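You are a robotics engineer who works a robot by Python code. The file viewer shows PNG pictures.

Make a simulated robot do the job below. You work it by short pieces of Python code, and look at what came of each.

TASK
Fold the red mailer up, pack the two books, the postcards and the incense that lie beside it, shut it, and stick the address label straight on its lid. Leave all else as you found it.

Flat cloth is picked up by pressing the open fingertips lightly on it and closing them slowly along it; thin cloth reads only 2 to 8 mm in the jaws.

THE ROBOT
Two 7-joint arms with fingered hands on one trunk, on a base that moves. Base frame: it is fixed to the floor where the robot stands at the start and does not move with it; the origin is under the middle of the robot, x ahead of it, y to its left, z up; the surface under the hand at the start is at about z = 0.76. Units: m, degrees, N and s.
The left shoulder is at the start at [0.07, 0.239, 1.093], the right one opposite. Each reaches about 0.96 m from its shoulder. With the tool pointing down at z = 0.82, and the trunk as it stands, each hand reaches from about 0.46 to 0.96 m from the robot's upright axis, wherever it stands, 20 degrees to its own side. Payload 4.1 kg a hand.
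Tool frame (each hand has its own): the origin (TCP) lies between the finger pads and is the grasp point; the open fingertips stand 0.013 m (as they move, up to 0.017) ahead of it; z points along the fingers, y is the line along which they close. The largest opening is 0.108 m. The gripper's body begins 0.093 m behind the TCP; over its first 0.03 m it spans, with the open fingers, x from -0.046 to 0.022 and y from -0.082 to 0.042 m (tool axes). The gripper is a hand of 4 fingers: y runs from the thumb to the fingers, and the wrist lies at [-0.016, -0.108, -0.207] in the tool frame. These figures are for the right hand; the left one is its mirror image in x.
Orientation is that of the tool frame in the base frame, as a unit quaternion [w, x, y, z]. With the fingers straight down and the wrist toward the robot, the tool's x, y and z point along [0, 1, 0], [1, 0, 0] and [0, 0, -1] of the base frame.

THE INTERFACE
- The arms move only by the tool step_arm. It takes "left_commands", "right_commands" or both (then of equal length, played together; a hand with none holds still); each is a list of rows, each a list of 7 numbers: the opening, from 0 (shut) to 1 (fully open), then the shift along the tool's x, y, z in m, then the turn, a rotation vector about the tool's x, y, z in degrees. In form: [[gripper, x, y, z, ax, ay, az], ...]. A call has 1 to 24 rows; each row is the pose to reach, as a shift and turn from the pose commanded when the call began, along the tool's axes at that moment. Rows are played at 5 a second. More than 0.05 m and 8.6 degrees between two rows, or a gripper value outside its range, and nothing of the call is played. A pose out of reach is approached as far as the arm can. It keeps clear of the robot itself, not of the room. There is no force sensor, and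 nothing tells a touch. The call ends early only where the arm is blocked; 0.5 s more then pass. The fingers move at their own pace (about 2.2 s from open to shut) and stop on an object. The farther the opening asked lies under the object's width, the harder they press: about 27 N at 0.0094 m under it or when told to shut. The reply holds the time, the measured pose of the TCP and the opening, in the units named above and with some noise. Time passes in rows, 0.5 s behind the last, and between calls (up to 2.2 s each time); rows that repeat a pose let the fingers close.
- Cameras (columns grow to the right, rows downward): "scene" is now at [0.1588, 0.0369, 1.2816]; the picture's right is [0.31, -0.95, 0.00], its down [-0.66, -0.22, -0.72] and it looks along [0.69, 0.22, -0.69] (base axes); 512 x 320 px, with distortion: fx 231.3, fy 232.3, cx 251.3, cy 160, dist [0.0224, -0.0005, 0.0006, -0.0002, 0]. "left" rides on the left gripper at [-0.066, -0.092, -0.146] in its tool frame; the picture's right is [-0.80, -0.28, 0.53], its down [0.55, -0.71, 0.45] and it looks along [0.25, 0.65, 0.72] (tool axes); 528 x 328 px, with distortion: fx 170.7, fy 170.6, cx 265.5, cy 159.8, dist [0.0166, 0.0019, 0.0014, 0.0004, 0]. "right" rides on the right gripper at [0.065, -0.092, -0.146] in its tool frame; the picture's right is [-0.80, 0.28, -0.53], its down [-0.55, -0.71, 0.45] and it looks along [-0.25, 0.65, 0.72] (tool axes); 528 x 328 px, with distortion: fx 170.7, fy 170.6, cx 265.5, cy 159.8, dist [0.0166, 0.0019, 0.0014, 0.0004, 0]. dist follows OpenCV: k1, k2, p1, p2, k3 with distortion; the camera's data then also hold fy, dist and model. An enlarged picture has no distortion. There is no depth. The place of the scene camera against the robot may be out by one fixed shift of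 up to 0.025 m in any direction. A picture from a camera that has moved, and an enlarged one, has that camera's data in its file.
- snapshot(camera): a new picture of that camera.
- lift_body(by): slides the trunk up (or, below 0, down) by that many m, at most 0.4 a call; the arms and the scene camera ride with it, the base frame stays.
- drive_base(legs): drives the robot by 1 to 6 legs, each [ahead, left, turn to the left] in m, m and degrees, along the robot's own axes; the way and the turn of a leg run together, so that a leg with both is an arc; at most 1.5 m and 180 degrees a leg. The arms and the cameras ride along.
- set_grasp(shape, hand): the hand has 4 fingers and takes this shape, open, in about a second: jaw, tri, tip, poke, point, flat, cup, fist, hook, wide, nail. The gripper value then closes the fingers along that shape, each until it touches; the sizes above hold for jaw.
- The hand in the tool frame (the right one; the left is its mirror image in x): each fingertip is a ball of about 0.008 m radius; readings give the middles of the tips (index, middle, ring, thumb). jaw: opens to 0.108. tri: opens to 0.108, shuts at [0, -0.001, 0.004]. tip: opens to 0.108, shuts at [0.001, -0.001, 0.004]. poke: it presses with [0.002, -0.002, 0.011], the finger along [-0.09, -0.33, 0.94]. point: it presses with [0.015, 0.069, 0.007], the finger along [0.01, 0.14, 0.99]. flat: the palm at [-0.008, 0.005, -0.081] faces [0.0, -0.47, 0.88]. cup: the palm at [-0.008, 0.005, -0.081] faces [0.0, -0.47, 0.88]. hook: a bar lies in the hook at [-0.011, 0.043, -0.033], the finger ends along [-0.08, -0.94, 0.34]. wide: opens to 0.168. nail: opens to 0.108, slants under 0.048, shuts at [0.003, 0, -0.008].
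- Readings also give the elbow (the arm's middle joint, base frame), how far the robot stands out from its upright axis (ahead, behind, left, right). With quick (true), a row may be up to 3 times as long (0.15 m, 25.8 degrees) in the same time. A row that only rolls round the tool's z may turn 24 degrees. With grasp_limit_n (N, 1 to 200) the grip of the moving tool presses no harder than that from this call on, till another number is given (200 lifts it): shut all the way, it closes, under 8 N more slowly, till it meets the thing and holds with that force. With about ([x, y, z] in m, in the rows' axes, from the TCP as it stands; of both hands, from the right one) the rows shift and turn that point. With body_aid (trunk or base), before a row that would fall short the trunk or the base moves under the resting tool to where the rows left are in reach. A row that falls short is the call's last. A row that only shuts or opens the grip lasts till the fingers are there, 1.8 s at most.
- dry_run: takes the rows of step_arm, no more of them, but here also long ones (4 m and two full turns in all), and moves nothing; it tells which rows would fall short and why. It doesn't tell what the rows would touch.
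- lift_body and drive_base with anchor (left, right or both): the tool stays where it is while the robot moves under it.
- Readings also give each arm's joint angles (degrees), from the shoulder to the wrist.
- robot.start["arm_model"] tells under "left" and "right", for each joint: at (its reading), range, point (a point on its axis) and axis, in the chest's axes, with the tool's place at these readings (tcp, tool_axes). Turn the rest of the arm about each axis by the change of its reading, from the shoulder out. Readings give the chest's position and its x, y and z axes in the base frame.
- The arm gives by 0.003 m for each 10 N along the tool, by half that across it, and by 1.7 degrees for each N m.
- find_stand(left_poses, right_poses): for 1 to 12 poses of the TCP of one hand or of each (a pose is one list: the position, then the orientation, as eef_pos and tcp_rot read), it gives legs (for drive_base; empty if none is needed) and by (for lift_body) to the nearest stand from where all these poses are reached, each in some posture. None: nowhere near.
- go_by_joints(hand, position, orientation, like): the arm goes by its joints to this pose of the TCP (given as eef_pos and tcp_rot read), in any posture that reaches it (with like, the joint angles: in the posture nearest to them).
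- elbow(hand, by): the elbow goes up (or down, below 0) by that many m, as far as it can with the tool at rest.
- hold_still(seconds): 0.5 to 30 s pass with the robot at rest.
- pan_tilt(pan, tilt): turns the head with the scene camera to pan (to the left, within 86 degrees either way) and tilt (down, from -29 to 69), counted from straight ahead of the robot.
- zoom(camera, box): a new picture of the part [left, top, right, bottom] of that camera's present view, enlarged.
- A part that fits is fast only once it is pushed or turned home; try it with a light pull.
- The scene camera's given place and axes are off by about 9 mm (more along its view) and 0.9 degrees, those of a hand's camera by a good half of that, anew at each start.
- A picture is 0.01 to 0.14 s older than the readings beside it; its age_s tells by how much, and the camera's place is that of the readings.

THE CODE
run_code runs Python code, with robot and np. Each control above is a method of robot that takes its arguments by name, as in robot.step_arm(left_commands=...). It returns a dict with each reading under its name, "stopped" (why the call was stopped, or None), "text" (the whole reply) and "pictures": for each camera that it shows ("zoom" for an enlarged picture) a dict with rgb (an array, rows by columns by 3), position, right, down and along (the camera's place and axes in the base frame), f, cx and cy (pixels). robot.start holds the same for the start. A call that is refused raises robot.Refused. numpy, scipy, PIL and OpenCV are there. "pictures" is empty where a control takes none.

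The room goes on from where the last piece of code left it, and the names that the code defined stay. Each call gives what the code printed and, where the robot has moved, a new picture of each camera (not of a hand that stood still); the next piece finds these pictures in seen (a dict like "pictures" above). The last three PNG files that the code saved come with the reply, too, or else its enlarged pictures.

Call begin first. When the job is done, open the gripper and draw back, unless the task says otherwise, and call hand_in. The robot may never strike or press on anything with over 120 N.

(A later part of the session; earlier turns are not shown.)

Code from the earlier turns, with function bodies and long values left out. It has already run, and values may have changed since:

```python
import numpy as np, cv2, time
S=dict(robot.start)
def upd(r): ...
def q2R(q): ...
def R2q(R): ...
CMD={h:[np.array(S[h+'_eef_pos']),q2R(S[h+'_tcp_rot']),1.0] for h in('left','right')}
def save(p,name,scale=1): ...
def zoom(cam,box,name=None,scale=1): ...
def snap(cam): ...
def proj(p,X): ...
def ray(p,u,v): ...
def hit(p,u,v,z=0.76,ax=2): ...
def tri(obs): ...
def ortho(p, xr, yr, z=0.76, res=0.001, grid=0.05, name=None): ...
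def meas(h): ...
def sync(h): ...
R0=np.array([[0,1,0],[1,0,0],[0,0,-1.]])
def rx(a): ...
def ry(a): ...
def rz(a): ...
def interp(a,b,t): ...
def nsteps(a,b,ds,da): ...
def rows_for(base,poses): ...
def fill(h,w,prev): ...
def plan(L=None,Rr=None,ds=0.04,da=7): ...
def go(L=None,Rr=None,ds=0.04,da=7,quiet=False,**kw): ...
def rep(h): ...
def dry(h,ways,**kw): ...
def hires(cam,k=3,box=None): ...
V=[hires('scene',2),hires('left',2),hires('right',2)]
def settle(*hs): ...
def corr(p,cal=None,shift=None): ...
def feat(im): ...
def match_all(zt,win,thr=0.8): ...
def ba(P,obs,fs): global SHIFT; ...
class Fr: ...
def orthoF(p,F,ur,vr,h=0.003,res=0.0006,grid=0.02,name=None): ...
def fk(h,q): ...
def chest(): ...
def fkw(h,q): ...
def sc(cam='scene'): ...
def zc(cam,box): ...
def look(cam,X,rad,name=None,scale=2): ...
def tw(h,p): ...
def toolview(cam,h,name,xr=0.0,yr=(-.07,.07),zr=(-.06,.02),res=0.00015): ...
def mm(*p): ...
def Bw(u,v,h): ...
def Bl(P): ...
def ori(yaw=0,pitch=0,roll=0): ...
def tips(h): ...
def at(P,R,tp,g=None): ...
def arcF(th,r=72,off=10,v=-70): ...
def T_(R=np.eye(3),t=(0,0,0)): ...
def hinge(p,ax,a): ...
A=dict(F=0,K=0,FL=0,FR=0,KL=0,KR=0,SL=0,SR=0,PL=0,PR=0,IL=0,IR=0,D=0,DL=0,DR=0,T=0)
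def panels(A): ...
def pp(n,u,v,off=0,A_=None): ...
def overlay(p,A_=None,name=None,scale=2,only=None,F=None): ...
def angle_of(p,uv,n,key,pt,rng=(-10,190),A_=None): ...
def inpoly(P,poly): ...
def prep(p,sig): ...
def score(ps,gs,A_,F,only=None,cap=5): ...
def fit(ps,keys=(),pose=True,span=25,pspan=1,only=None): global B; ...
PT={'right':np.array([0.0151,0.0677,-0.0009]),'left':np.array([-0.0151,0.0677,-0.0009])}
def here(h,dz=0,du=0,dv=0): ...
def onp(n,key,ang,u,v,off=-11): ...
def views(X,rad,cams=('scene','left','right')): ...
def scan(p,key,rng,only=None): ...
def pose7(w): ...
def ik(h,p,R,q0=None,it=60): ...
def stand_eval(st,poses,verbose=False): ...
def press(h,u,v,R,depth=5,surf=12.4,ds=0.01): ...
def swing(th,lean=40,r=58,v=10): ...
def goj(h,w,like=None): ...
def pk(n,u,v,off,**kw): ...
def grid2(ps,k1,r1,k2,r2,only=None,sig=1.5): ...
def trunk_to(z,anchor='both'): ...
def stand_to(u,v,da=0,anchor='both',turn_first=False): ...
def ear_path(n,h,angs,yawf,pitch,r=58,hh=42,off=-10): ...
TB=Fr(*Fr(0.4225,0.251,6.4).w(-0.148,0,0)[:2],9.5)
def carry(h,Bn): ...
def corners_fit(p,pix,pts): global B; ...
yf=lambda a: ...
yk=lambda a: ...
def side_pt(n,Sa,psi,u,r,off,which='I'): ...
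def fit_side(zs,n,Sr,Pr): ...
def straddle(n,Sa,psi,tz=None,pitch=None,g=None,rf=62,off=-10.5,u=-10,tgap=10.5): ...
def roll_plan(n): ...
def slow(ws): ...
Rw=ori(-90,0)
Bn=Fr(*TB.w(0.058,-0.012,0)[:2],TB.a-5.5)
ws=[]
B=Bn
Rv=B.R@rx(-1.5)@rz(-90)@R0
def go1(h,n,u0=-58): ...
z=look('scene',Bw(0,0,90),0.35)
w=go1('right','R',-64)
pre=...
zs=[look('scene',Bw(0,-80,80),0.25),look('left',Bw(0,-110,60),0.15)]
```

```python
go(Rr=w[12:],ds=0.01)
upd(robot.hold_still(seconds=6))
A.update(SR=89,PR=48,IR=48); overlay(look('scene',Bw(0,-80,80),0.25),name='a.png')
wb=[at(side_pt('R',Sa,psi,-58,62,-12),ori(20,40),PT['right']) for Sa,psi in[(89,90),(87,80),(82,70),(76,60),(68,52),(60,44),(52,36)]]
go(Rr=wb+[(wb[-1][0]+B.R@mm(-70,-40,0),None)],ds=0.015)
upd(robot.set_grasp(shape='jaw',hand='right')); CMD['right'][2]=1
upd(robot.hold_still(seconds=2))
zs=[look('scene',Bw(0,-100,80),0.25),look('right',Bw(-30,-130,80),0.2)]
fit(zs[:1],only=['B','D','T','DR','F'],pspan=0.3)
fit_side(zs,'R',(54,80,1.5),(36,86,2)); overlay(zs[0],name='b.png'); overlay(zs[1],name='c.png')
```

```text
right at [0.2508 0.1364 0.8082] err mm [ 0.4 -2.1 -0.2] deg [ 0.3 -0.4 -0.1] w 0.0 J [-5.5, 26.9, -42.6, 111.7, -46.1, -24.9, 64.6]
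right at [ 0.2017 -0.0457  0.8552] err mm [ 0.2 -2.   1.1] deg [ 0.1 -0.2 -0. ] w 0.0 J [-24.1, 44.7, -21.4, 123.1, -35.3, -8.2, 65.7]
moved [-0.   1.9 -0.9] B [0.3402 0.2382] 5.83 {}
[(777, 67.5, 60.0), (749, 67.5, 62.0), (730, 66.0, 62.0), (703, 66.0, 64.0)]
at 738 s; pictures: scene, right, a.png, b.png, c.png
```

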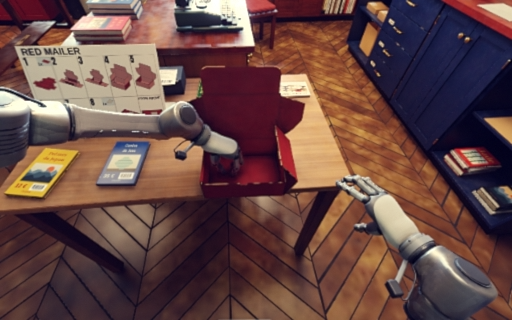

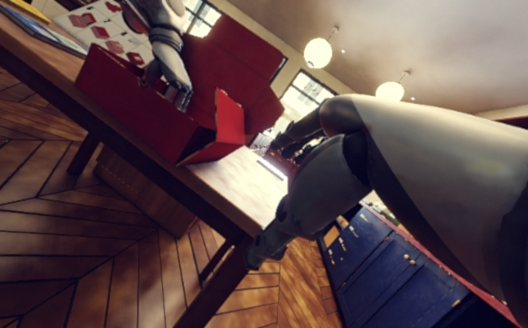

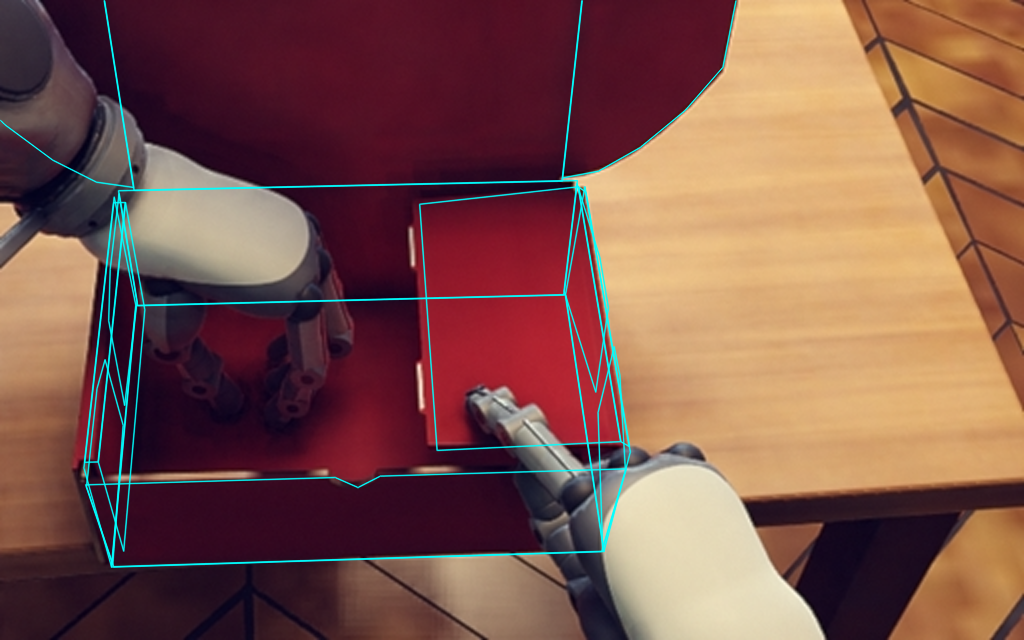

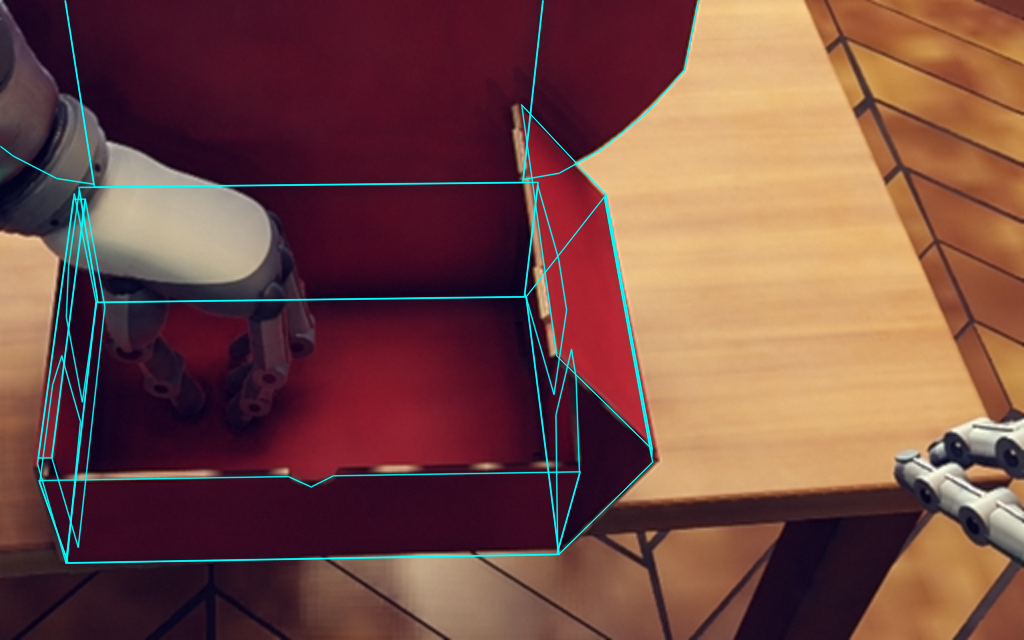

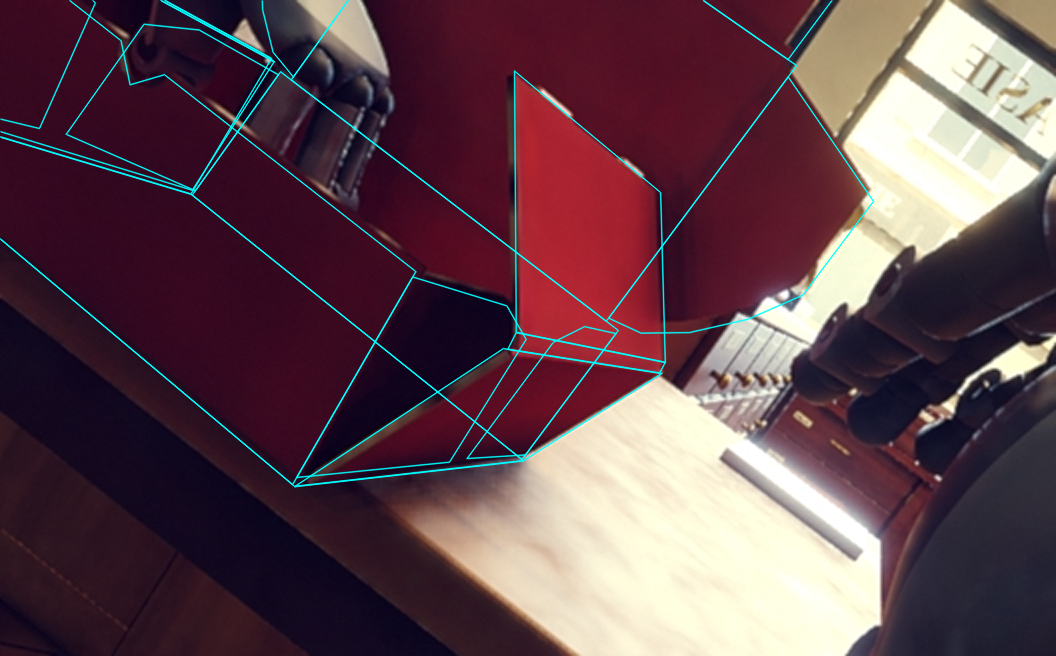

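```python
pre,a_,b_,c_=roll_plan('R')
go(Rr=[(here('right',130,20,-90),ori(35,30))],quiet=True); settle('right')
goj('right',(Bw(-70,-330,240),ori(80,30)),[56,64,-88,81,-3,56,59])
go(Rr=[(pre[0][0]+B.R@mm(0,-30,30),pre[0][1],0.9)],quiet=True); settle('right')
go(Rr=pre,ds=0.015,grasp_limit_n=15,quiet=True)
go(Rr=a_,ds=0.01)
go(Rr=slow(b_),ds=0.03,da=8.4); print(tips('right'))
A.update(SR=89,PR=67,IR=67)
overlay(look('scene',Bw(0,-80,60),0.2),name='a.png'); look('left',Bw(-20,-90,50),0.12,'b.png')
```

```text
right at [ 0.3036 -0.097   0.9999] err mm [0. 0. 0.] deg [0. 0. 0.] w 0.105 J [43.0, 83.6, -66.8, 90.6, -12.8, 58.6, 72.3]
right at [0.3396 0.1282 0.8478] err mm [-1.8  0.1 -0.6] deg [-0.1 -0.  -0.1] w 0.0957 J [47.6, 48.4, -75.0, 72.1, -18.5, 52.5, 66.6]
right at [0.3389 0.1391 0.8197] err mm [-1.4 -0.2  0.8] deg [0.1 0.2 0.6] w 0.0496 J [70.3, 47.2, -99.8, 77.9, -39.8, 36.6, 96.1]
[[ -19.6421  -66.8622   57.73  ]
 [  -1.8731  -63.9539   57.1873]
 [  16.4964  -69.3311   60.7799]
 [  -7.9031 -129.1181   55.7279]]
at 752 s; pictures: scene, right, a.png, b.png
```

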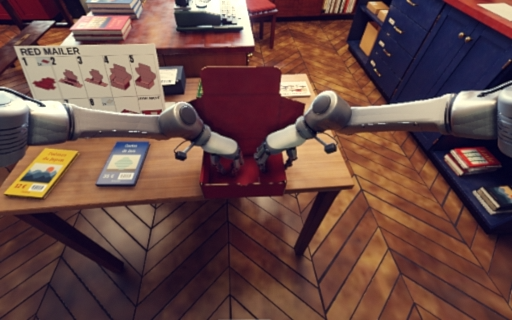

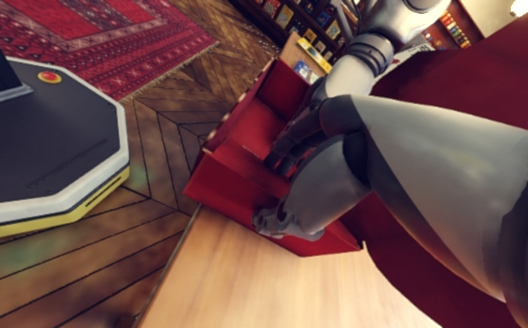

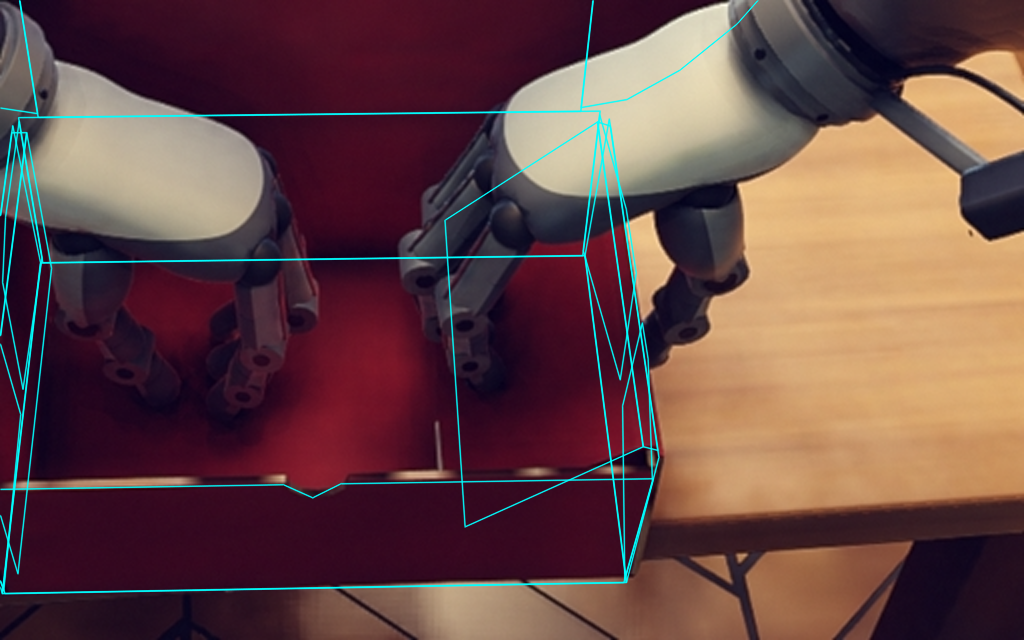

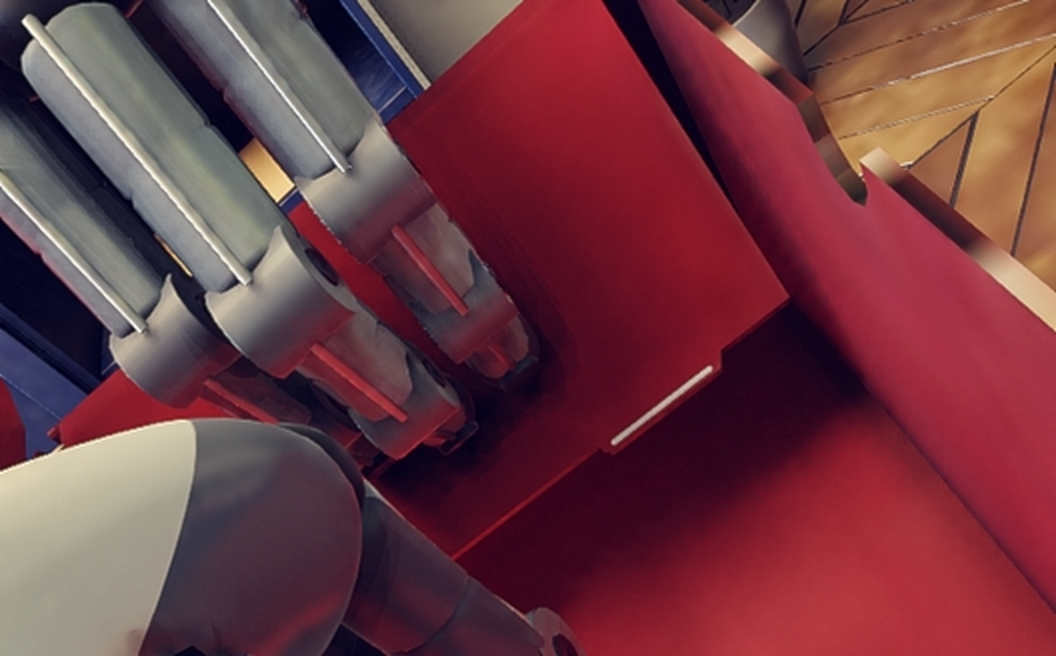

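```python
go(Rr=slow(c_[:4]),ds=0.03,da=8.4); print(tips('right')[[1,3]])
fin=[(Bw(-10,-111,41),ori(90,-3),0.2),(Bw(-10,-113,41.5),ori(90,-1),0.14),(Bw(-10,-115,42),ori(90,1),0.08),(Bw(-10,-116,42),ori(90,2),0.0)]
go(Rr=slow(fin)+[fin[-1]]*4,ds=0.03,da=8.4,grasp_limit_n=28); print(tips('right')[[1,3]])
look('left',Bw(-44,-112,5),0.04,'a.png')
```

```text
right at [0.3411 0.1276 0.8017] err mm [-0.2 -1.5  0.7] deg [-0.1 -0.1  0.3] w 0.0286 J [76.1, 44.3, -107.8, 76.6, -45.1, 35.1, 104.4]
[[   0.2353  -90.7626   36.6803]
 [  -8.9014 -129.2483   41.9825]]
right at [0.3412 0.1202 0.8   ] err mm [-0.9 -1.6 -2. ] deg [-0.4 -0.2  0.6] w 0.0148 J [68.5, 47.7, -99.8, 76.3, -40.0, 36.9, 93.6]
[[  -1.6374 -107.2797   38.116 ]
 [ -12.2369 -127.5484   39.9168]]
at 757 s; pictures: scene, right, a.png
```

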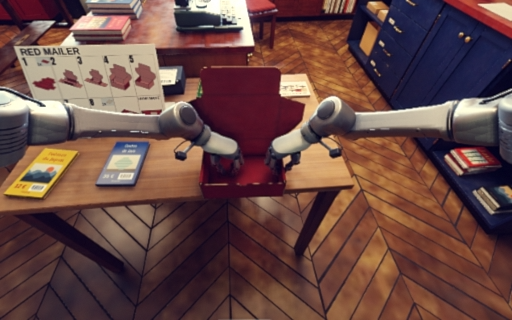

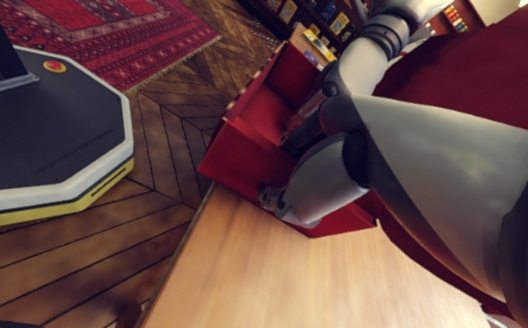

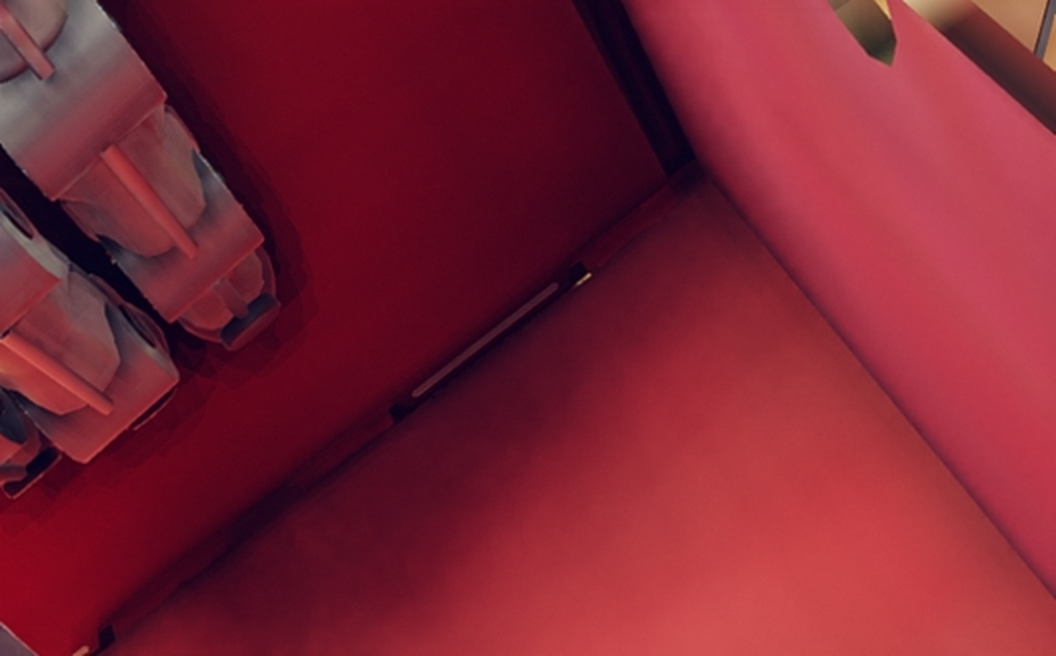

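```python
go(Rr=[(here('right',-4),None,0)],ds=0.002); upd(robot.hold_still(seconds=6))
go(Rr=[(here('right',1),None,0.4)]+[(None,None,0.4)]*4)
look('left',Bw(-44,-112,5),0.04,'a.png')
go(Rr=[(here('right',90),None),(Bw(-90,-260,170),ori(65,15),0.8)],ds=0.025,quiet=True)
look('left',Bw(0,-112,40),0.12,'b.png')
go(L=[(here('left',130,-5,-5),None),(Bw(-90,260,170),ori(-65,15),0.8)],ds=0.025,quiet=True); settle('left','right')
A.update(SR=90,PR=90,IR=90,FR=90,KR=90)
z=look('scene',Bw(0,0,100),0.32); fit(z,only=['B','SR','SL','IR','IL','D','T','DR','DL','F'],pspan=0.3); fit(z,['F','K','D'],pose=False,span=5); overlay(z,name='c.png')
```

```text
right at [0.3414 0.1205 0.7996] err mm [-0.7 -1.3  1.6] deg [-0.3 -0.5  0.5] w 0.0138 J [68.3, 47.6, -99.7, 76.1, -39.9, 36.8, 93.4]
right at [0.3402 0.12   0.798 ] err mm [-1.9 -1.8 -1. ] deg [-0.3 -0.4  0.5] w 0.0426 J [68.1, 47.5, -99.6, 76.0, -39.9, 36.7, 93.3]
moved [-0.7 -0.2  0.1] B [0.3396 0.238 ] 5.94 {}
moved [0 0 0] B [0.3396 0.238 ] 5.94 {'F': 86.1, 'K': 83.5, 'D': 1.8}
at 774 s; pictures: scene, right, left, a.png, b.png, c.png
```

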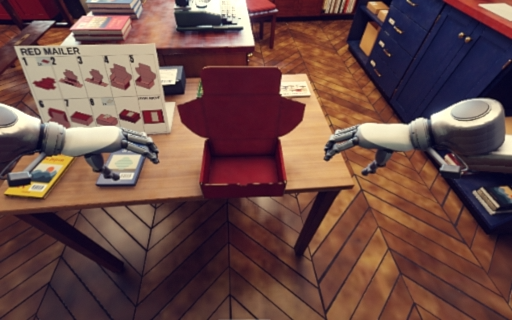

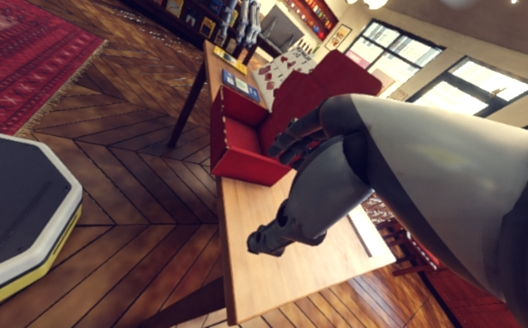

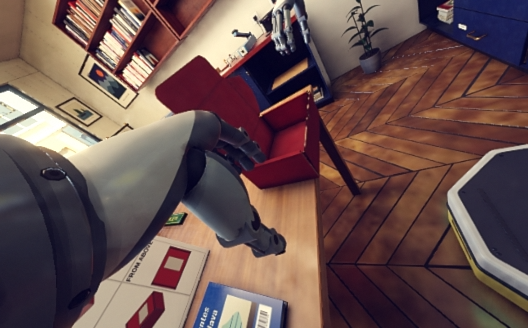

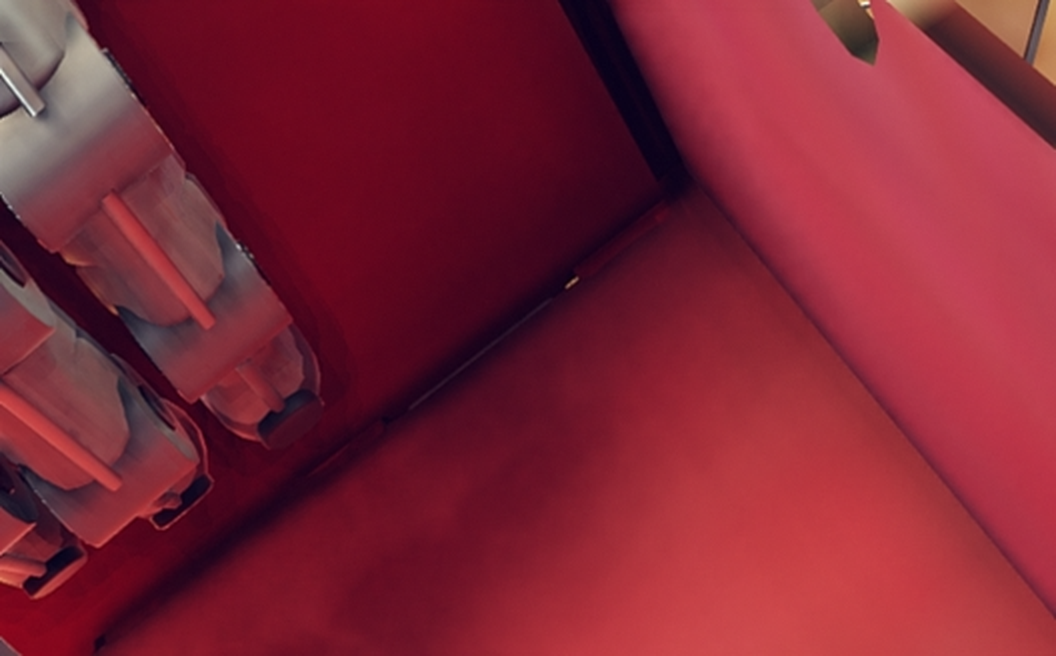

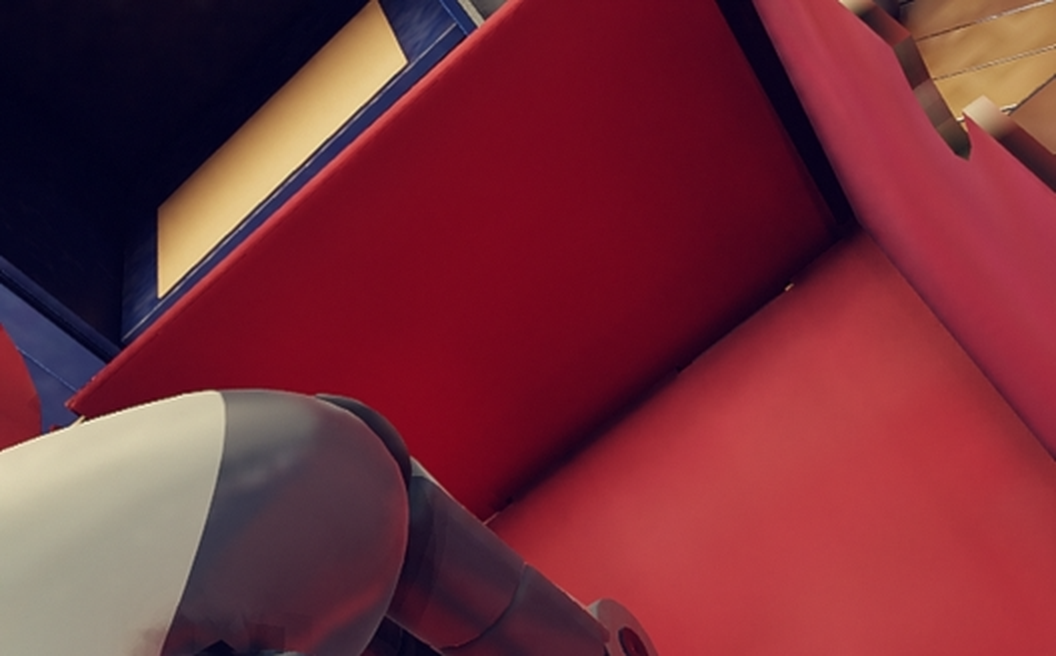

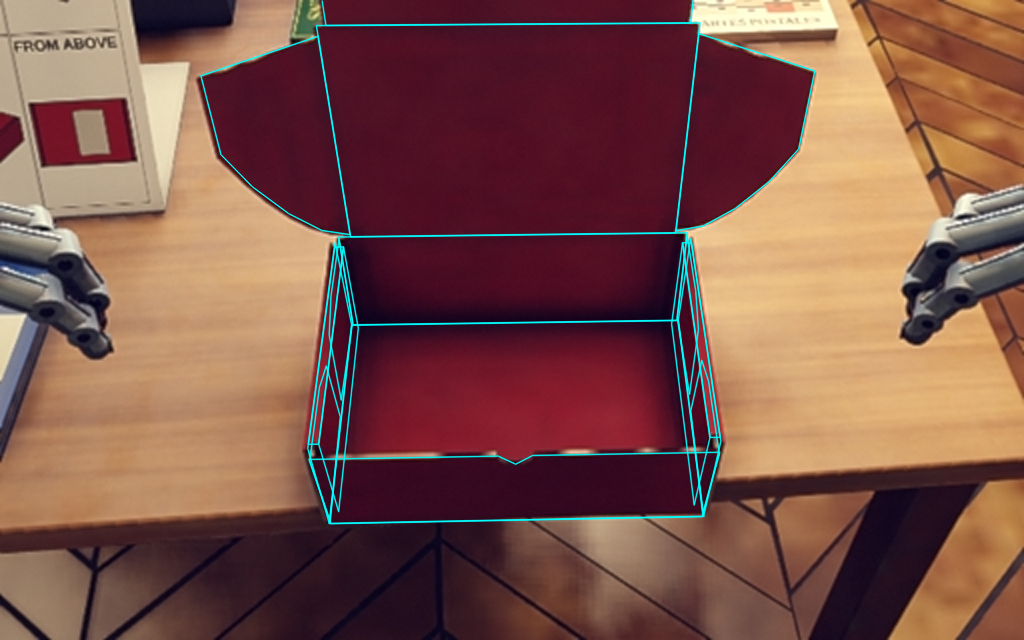

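```python
def Tw(u,v,h): return TB.w(mm(u,v,h))
def Tl(P): return TB.l(P)*1000
def oriT(yaw=0,pitch=0,roll=0): return TB.R@rz(yaw)@rx(roll)@ry(-pitch)@R0
upd(robot.pan_tilt(pan=30,tilt=45))
go(L=[(Tw(20,330,230),oriT(-20,0),1.0)]); settle('left')
W1=hires('scene',4,[60,90,330,260]); 
go(L=[(Tw(80,560,170),oriT(0,0),1.0)]); settle('left')
W2=hires('left',3,[200,60,528,328])
orthoF(corr(W1),TB,[-0.02,0.30],[0.27,0.74],h=0.015,res=0.0005,name='a.png')
orthoF(corr(W2),TB,[-0.02,0.30],[0.27,0.74],h=0.015,res=0.0005,name='b.png')
```

```text
left at [0.2365 0.5427 0.971 ] err mm [ -4.2 -20.6 -19. ] deg [ -3.6  -3.9 -15.7] w 0.1036 J [113.5, 86.8, -148.5, 115.2, -65.7, 1.1, 167.9]
left at [0.2605 0.7995 0.9287] err mm [-1.4 -0.5 -1.3] deg [-0.2  0.1 -0. ] w 0.1037 J [100.8, 93.5, -145.2, 89.6, -55.2, 7.8, 172.5]
at 780 s; pictures: scene, left, a.png, b.png
```

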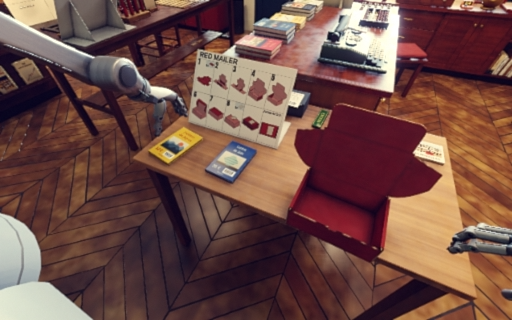

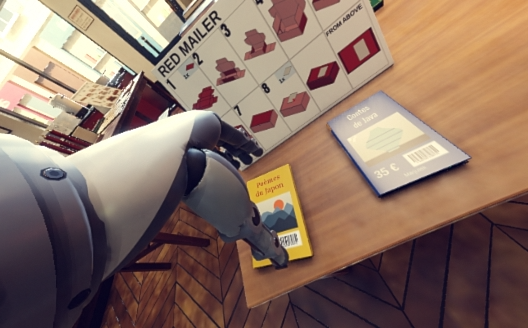

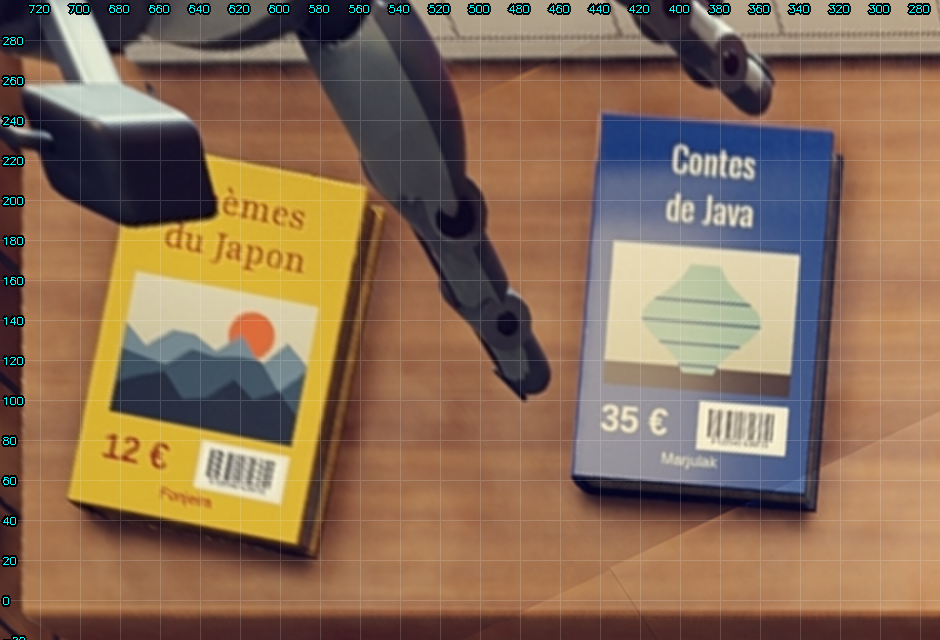

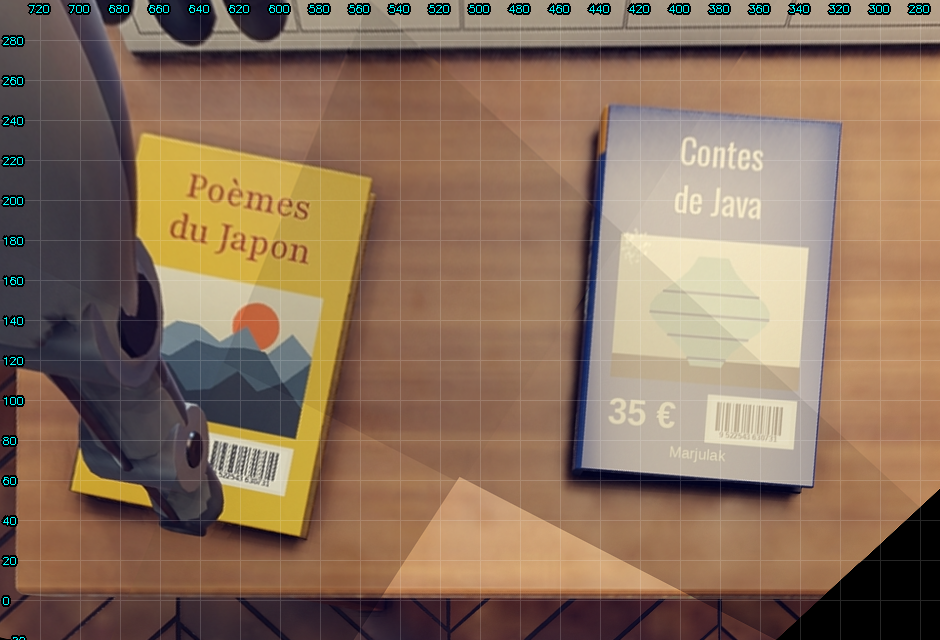

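```python
def opix(p,F,u,v,h): return proj(p,F.w(mm(u,v,h)))[0]
c1,c2=corr(W1),corr(W2)
for a,b in [((243.5,439),(247.5,435.5)),((234.5,323.5),(238.5,319)),((54,338),(57,333)),((62,454),(66,453.5)),((28,590),(32,587)),((51,706),(56,704)),((207,556.5),(211,554))]:
    Xp,res=tri([(c1,*opix(c1,TB,*a,15)),(c2,*opix(c2,TB,*b,15))]); print(np.round(Tl(Xp),1),np.round(res*1000,1))
# thickness from one view: foot corner on the table, top corner above it
for foot,top in[((21,582),(28,590)),((45,332),(54,338))]:
    f=hit(c1,*opix(c1,TB,*foot,15),z=0.761); best=min((np.linalg.norm(proj(c1,f+[0,0,t/1000])[0]-opix(c1,TB,*top,15)),t) for t in np.arange(5,25,.25)); print('foot',np.round(Tl(f),1),best)
ims=[orthoF(corr(V[i]),TB,[0.44,0.70],[-0.36,0.42],h=0.018,res=0.0007) for i in(11,7,3)]
save(np.vstack(ims),'a.png')
```

```text
[241.6 436.9  19.4] [1.7 1.7]
[233.  322.2  18.9] [1.7 1.7]
[ 54.2 336.1  18.3] [2.2 2.2]
[ 64.7 454.2  13.7] [1.8 1.8]
[ 30.4 589.   14. ] [2.5 2.5]
[ 56.6 710.8   7.9] [2.2 2.2]
[205.7 553.6  19. ] [1.9 1.9]
foot [ 30.  593.4   1. ] (np.float64(0.6442345975800723), np.float64(10.25))
foot [ 54.5 337.8   1. ] (np.float64(0.47688314427121237), np.float64(13.5))
at 780 s; pictures: a.png
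```

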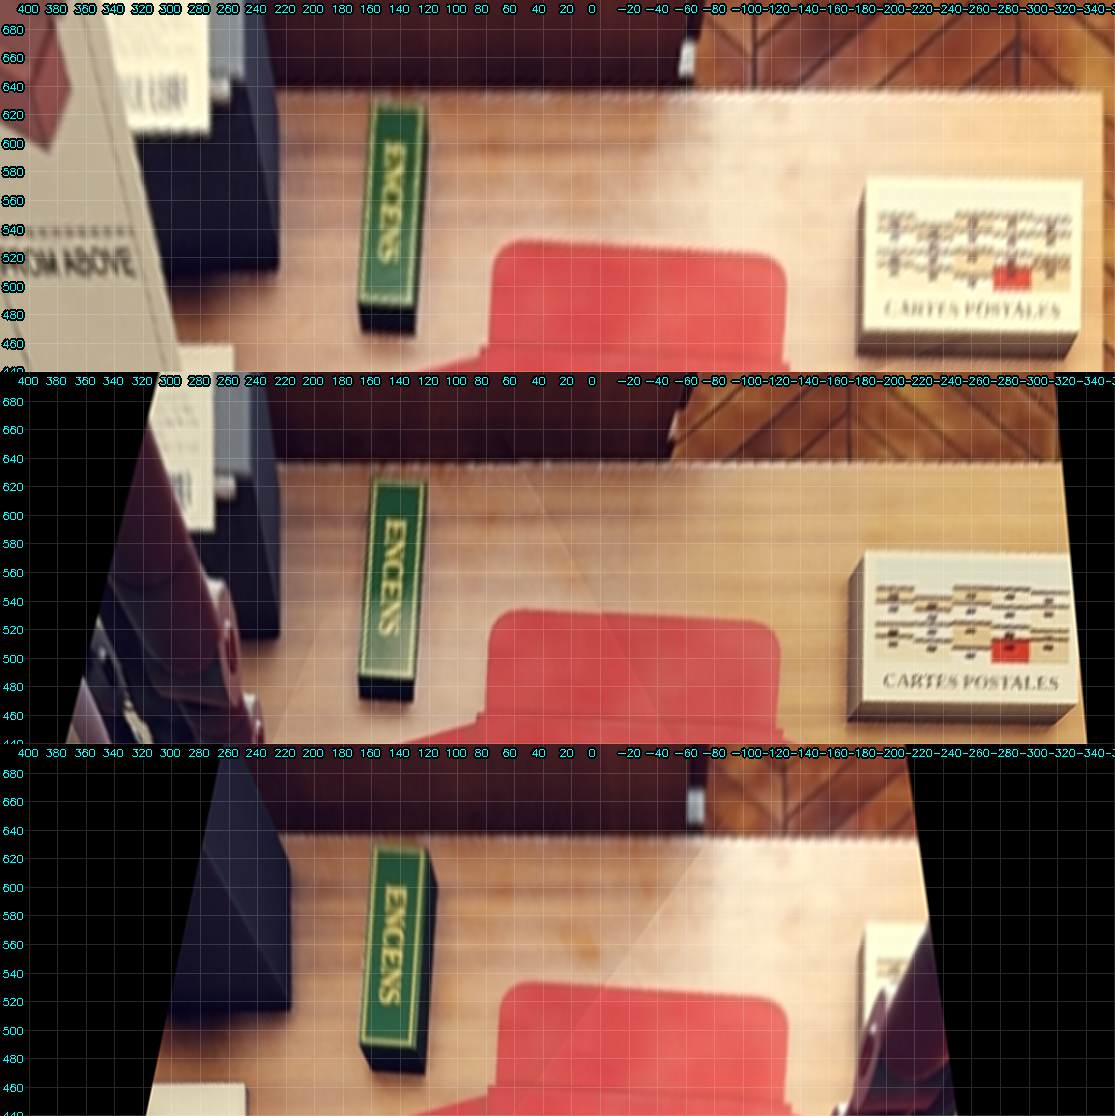

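```python
go(L=[(here('left',140,-120,-60),None)],quiet=True); settle('left')
goj('left',(Tw(-50,330,260),oriT(-70,10)),[65,65,-80,105,70,-45,10])
upd(robot.pan_tilt(pan=0,tilt=50))
go(L=[(Bw(-12,119,140),ori(-90),0.45),(None,None,0.45)],Rr=[(Bw(-12,-119,140),ori(90),0.45),(None,None,0.45)]); settle('left','right')
go(L=[(Bw(-12,119,58),ori(-90))],Rr=[(Bw(-12,-119,58),ori(90))],ds=0.02,quiet=True)
go(L=[(None,None,0)]*2,Rr=[(None,None,0)]*2,grasp_limit_n=8)
Bn=Fr(*TB.w(0.135,0.02,0)[:2],TB.a)
go(L=[carry('left',Bn)],Rr=[carry('right',Bn)],ds=0.01,da=1.2); B=Bn
go(L=[(None,None,0.45)]*4,Rr=[(None,None,0.45)]*4,quiet=True)
go(L=[(here('left',90),None),(Bw(-100,260,200),ori(-70,10))],Rr=[(here('right',90),None),(Bw(-100,-260,200),ori(70,10))],quiet=True); settle('left','right')
ALL=['B','SR','SL','IR','IL','D','T','DR','DL','F']
z=look('scene',Bw(0,0,100),0.35); fit(z,only=ALL,pspan=0.6); overlay(z,name='a.png'); print(TB.l(B.o),B.a-TB.a)
```

```text
left at [0.1715 0.5515 1.0204] err mm [0. 0. 0.] deg [0. 0. 0.] w 0.1037 J [64.5, 105.6, -89.1, 118.5, -30.6, 33.8, 100.4]
left at [0.3163 0.3544 0.9014] err mm [ 1.  -0.7  1.4] deg [ 0.1 -0.2  0.1] w 0.0488 J [76.4, 57.5, -95.8, 88.7, -49.5, 39.7, 112.5]
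right at [0.3413 0.1182 0.8996] err mm [ 1.3 -0.2 -0.4] deg [-0.1 -0.1  0. ] w 0.049 J [81.1, 54.5, -103.1, 86.2, -40.3, 39.4, 103.6]
left at [0.3138 0.3561 0.8175] err mm [-1.5  1.  -0.5] deg [-0.1  0.1 -0.2] w 0.0086 J [68.4, 52.5, -95.7, 82.4, -49.4, 36.7, 105.6]
right at [0.3397 0.1202 0.8168] err mm [-0.3  1.8 -1.2] deg [-0.1 -0.   0. ] w 0.0052 J [73.1, 49.6, -102.9, 80.3, -40.5, 35.9, 97.9]
left at [0.3742 0.3919 0.8166] err mm [ 0.4  0.  -1.4] deg [-0.1  0.1 -0.3] w 0.0077 J [67.2, 49.9, -92.7, 69.3, -44.1, 43.2, 99.4]
right at [0.4116 0.1573 0.8174] err mm [-1.5  0.1 -0.6] deg [-0.   0.1 -0.2] w 0.0057 J [73.6, 37.6, -100.3, 58.1, -34.4, 48.4, 89.6]
moved [-3.7  4.  -0.2] B [0.4009 0.2799] 9.3 {}
[0.1313 0.024  0.    ] -0.19500000000000028
at 804 s; pictures: scene, right, left, a.png
```

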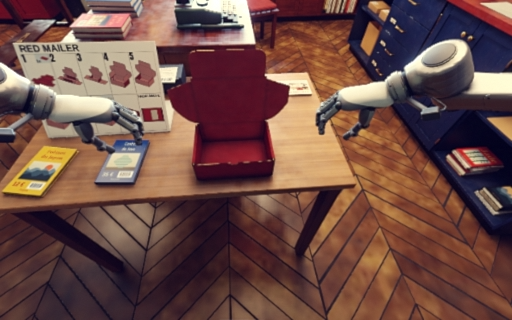

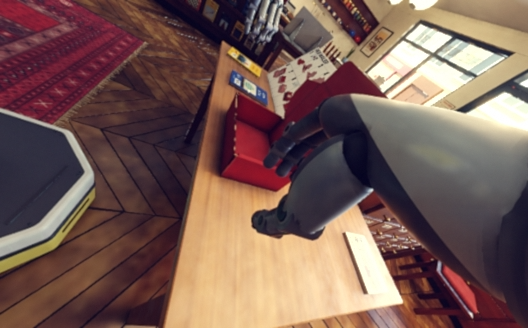

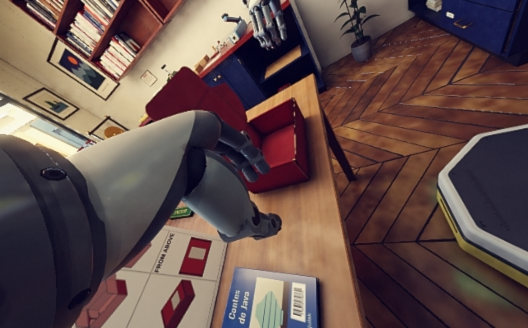

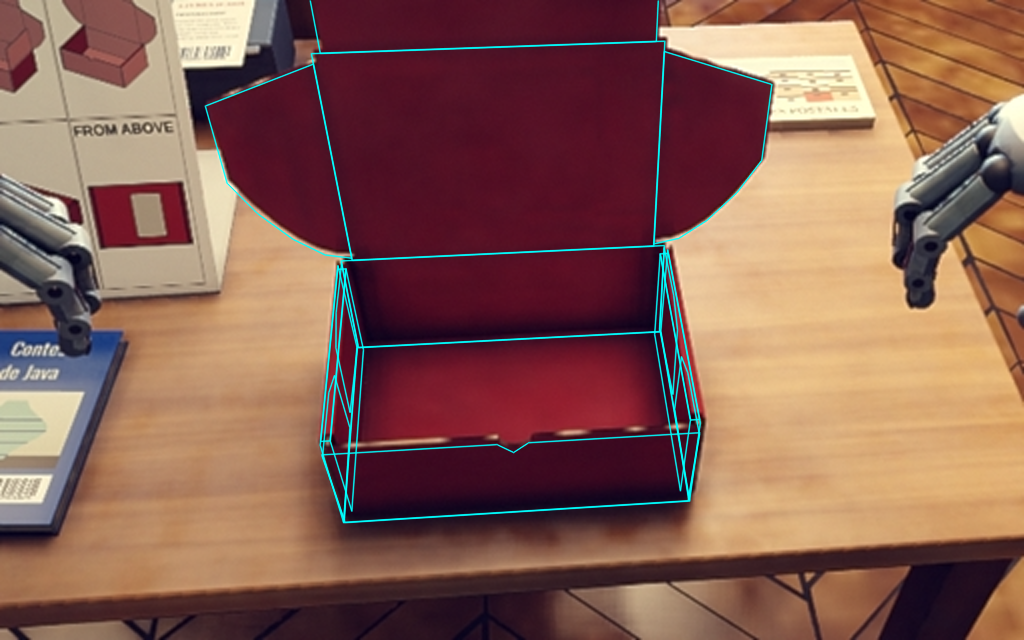

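```python
def standT(u,v,da=0,anchor='both',turn_first=False):
    p=Bl(Tw(u,v,0)); stand_to(p[0],p[1],TB.a+da-B.a,anchor,turn_first)
go(L=[(Tw(30,390,300),oriT(-90,0))],Rr=[(Tw(-60,-200,260),oriT(60,10))],quiet=True)
standT(-470,220,0)
upd(robot.set_grasp(shape='wide',hand='left')); CMD['left'][2]=1
go(L=[(Tw(60,330,440),oriT(-90,0),1)]); upd(robot.pan_tilt(pan=10,tilt=25)); settle('left')
for g in(0.85,0.78,0.72,0.66):
    go(L=[(None,None,g)]*3,quiet=True,grasp_limit_n=20); print(g,S['left_grip_width'],S['left_fingertips'])
    if g==0.72: toolview('scene','left','a.png',yr=(-.1,.1),zr=(-.11,.02),res=0.0002)
```

```text
robot in B [-606.  199.    0.] -0.1 chest 1.218
left at [0.2811 0.5706 1.1987] err mm [ 1.   0.7 -1.3] deg [ 0.2 -0.1  0. ] w 0.1663 J [96.1, 70.3, -78.5, 100.0, -46.9, 64.1, 134.5]
0.85 0.1432 [[-0.0093, 0.0785, -0.007], [0.009, 0.0795, -0.0074], [0.0279, 0.0799, -0.0108], [0.0097, -0.0788, -0.0061]]
0.78 0.1309 [[-0.0091, 0.0722, -0.0037], [0.0092, 0.0728, -0.0032], [0.0264, 0.0736, -0.0072], [0.0091, -0.072, -0.0043]]
0.72 0.1214 [[-0.0092, 0.0678, -0.0003], [0.0087, 0.068, -0.0007], [0.0275, 0.0688, -0.0033], [0.0077, -0.0678, -0.0025]]
0.66 0.1093 [[-0.0083, 0.0621, 0.0032], [0.0092, 0.0625, 0.0038], [0.027, 0.0645, -0.0013], [0.0077, -0.0631, 0.0016]]
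at 823 s; pictures: scene, right, left, a.png
```

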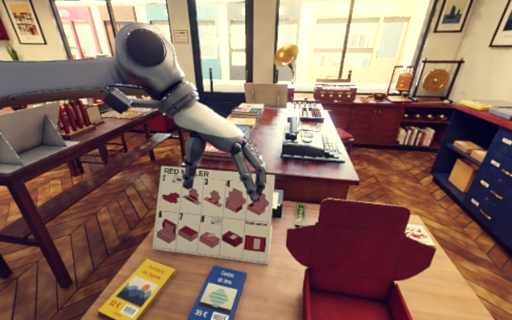

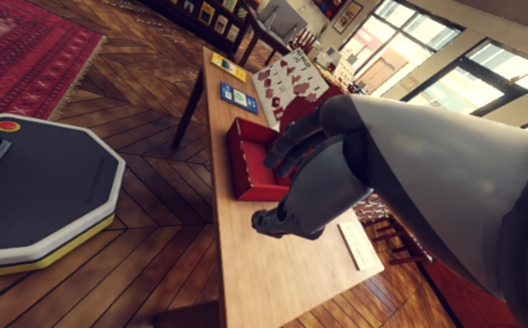

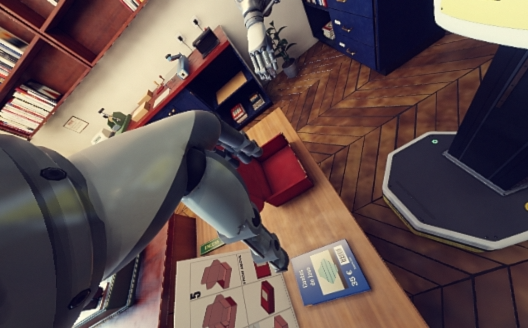

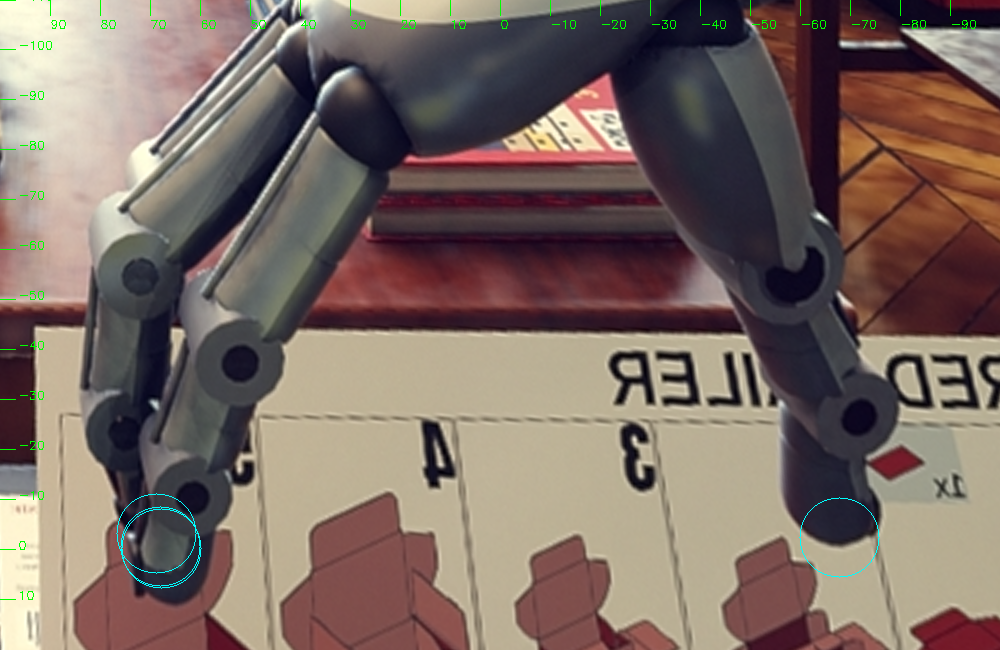

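```python
upd(robot.pan_tilt(pan=5,tilt=50))
bk=dict(c=(150,387),a=-4.6,t=13.5)
def book_pose(c,a,h,g=None,pitch=1):
    R=oriT(a-90,pitch); return (Tw(c[0],c[1],h)-R@np.array([0.008,0,0]),R,g)
go(L=[book_pose(bk['c'],bk['a'],150,0.8)]); settle('left')
go(L=[book_pose(bk['c'],bk['a'],45,0.8)],ds=0.03)
z1=look('left',Tw(150,387,14),0.16); z2=look('scene',Tw(150,387,14),0.16)
save(np.hstack([orthoF(z,TB,[0.03,0.27],[0.29,0.48],h=0.0145,res=0.0004) for z in(z1,z2)]),'a.png'); print(Tl(tw('left',np.array(S['left_fingertips']))))
```

```text
left at [0.3502 0.6384 0.9106] err mm [-1.3 -1.9  0.6] deg [-0.   0.3  0.1] w 0.1347 J [68.0, 59.1, -82.7, 81.5, -50.6, 54.3, 101.7]
left at [0.3522 0.6398 0.8042] err mm [ 0.7 -0.5 -0.8] deg [-0.5 -0.1 -0.1] w 0.1348 J [59.5, 52.3, -83.2, 72.7, -50.8, 50.1, 92.5]
[[127.7192 313.0637  50.0478]
 [146.8879 311.8968  50.1547]
 [164.9652 310.9265  54.3593]
 [157.3125 461.127   47.5541]]
at 828 s; pictures: scene, left, a.png
```

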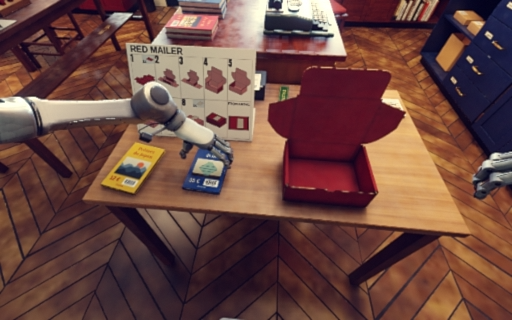

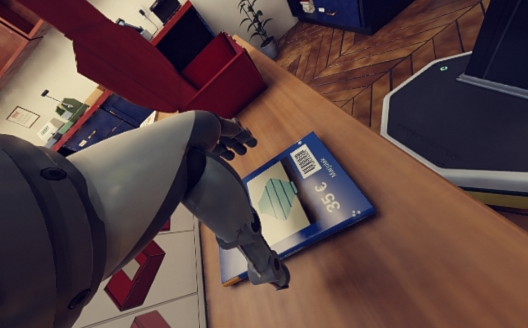

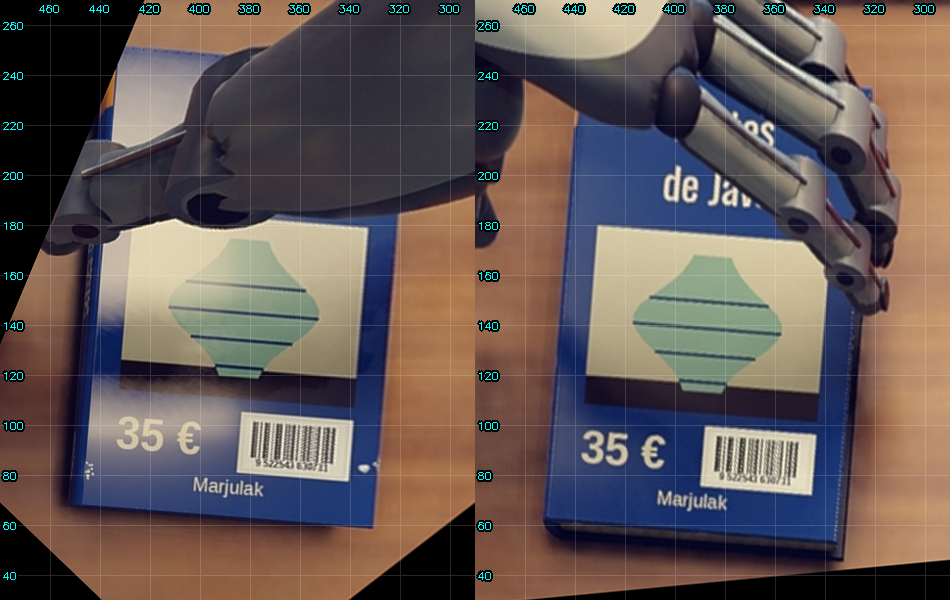

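```python
bk=dict(c=(150,386),a=-4.6,t=13.5)
go(L=[book_pose(bk['c'],bk['a'],11,0.8)],ds=0.008); print(Tl(tw('left',np.array(S['left_fingertips']))))
go(L=[(None,None,0.5)]*6,grasp_limit_n=16); print(S['left_fingertips'],Tl(tw('left',np.array(S['left_fingertips']))))
go(L=[(here('left',25),None)],ds=0.006); upd(robot.hold_still(seconds=1)); rep('left')
look('left',Tw(130,387,35),0.14,'a.png'); look('scene',Tw(130,387,35),0.14,'b.png')
```

```text
left at [0.3512 0.6395 0.7693] err mm [-0.5  0.2 -1.7] deg [-0.4  0.  -0.1] w 0.1348 J [56.9, 49.4, -83.3, 68.7, -50.5, 49.3, 89.3]
[[126.6917 312.9204  15.0085]
 [145.8605 311.7528  15.0795]
 [163.9451 310.7727  19.2505]
 [156.2844 460.9882  12.7938]]
left at [0.3529 0.6384 0.7726] err mm [ 1.2 -0.9  1.6] deg [-0.5 -0.2  0.1] w 0.1046 J [57.1, 49.6, -83.2, 69.0, -50.5, 49.3, 89.6]
[[-0.0092, 0.0628, 0.0034], [0.0107, 0.0627, 0.004], [0.0273, 0.0629, 0.0], [0.0078, -0.0658, -0.0004]] [[129.028  323.6072  10.817 ]
 [148.876  322.1457  10.2713]
 [165.407  320.7624  14.3225]
 [155.9666 450.5539  11.3016]]
left at [0.3523 0.6399 0.7934] err mm [ 0.6  0.6 -2.6] deg [-0.4 -0.1 -0.1] w 0.1046 J [58.8, 51.5, -83.3, 71.8, -50.9, 49.8, 91.9]
left at [0.3524 0.6399 0.7932] err mm [ 0.7  0.6 -2.8] deg [-0.4 -0.1 -0.1] w 0.1046 J [58.8, 51.5, -83.3, 71.7, -50.9, 49.8, 91.8]
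at 835 s; pictures: scene, left, a.png, b.png
```

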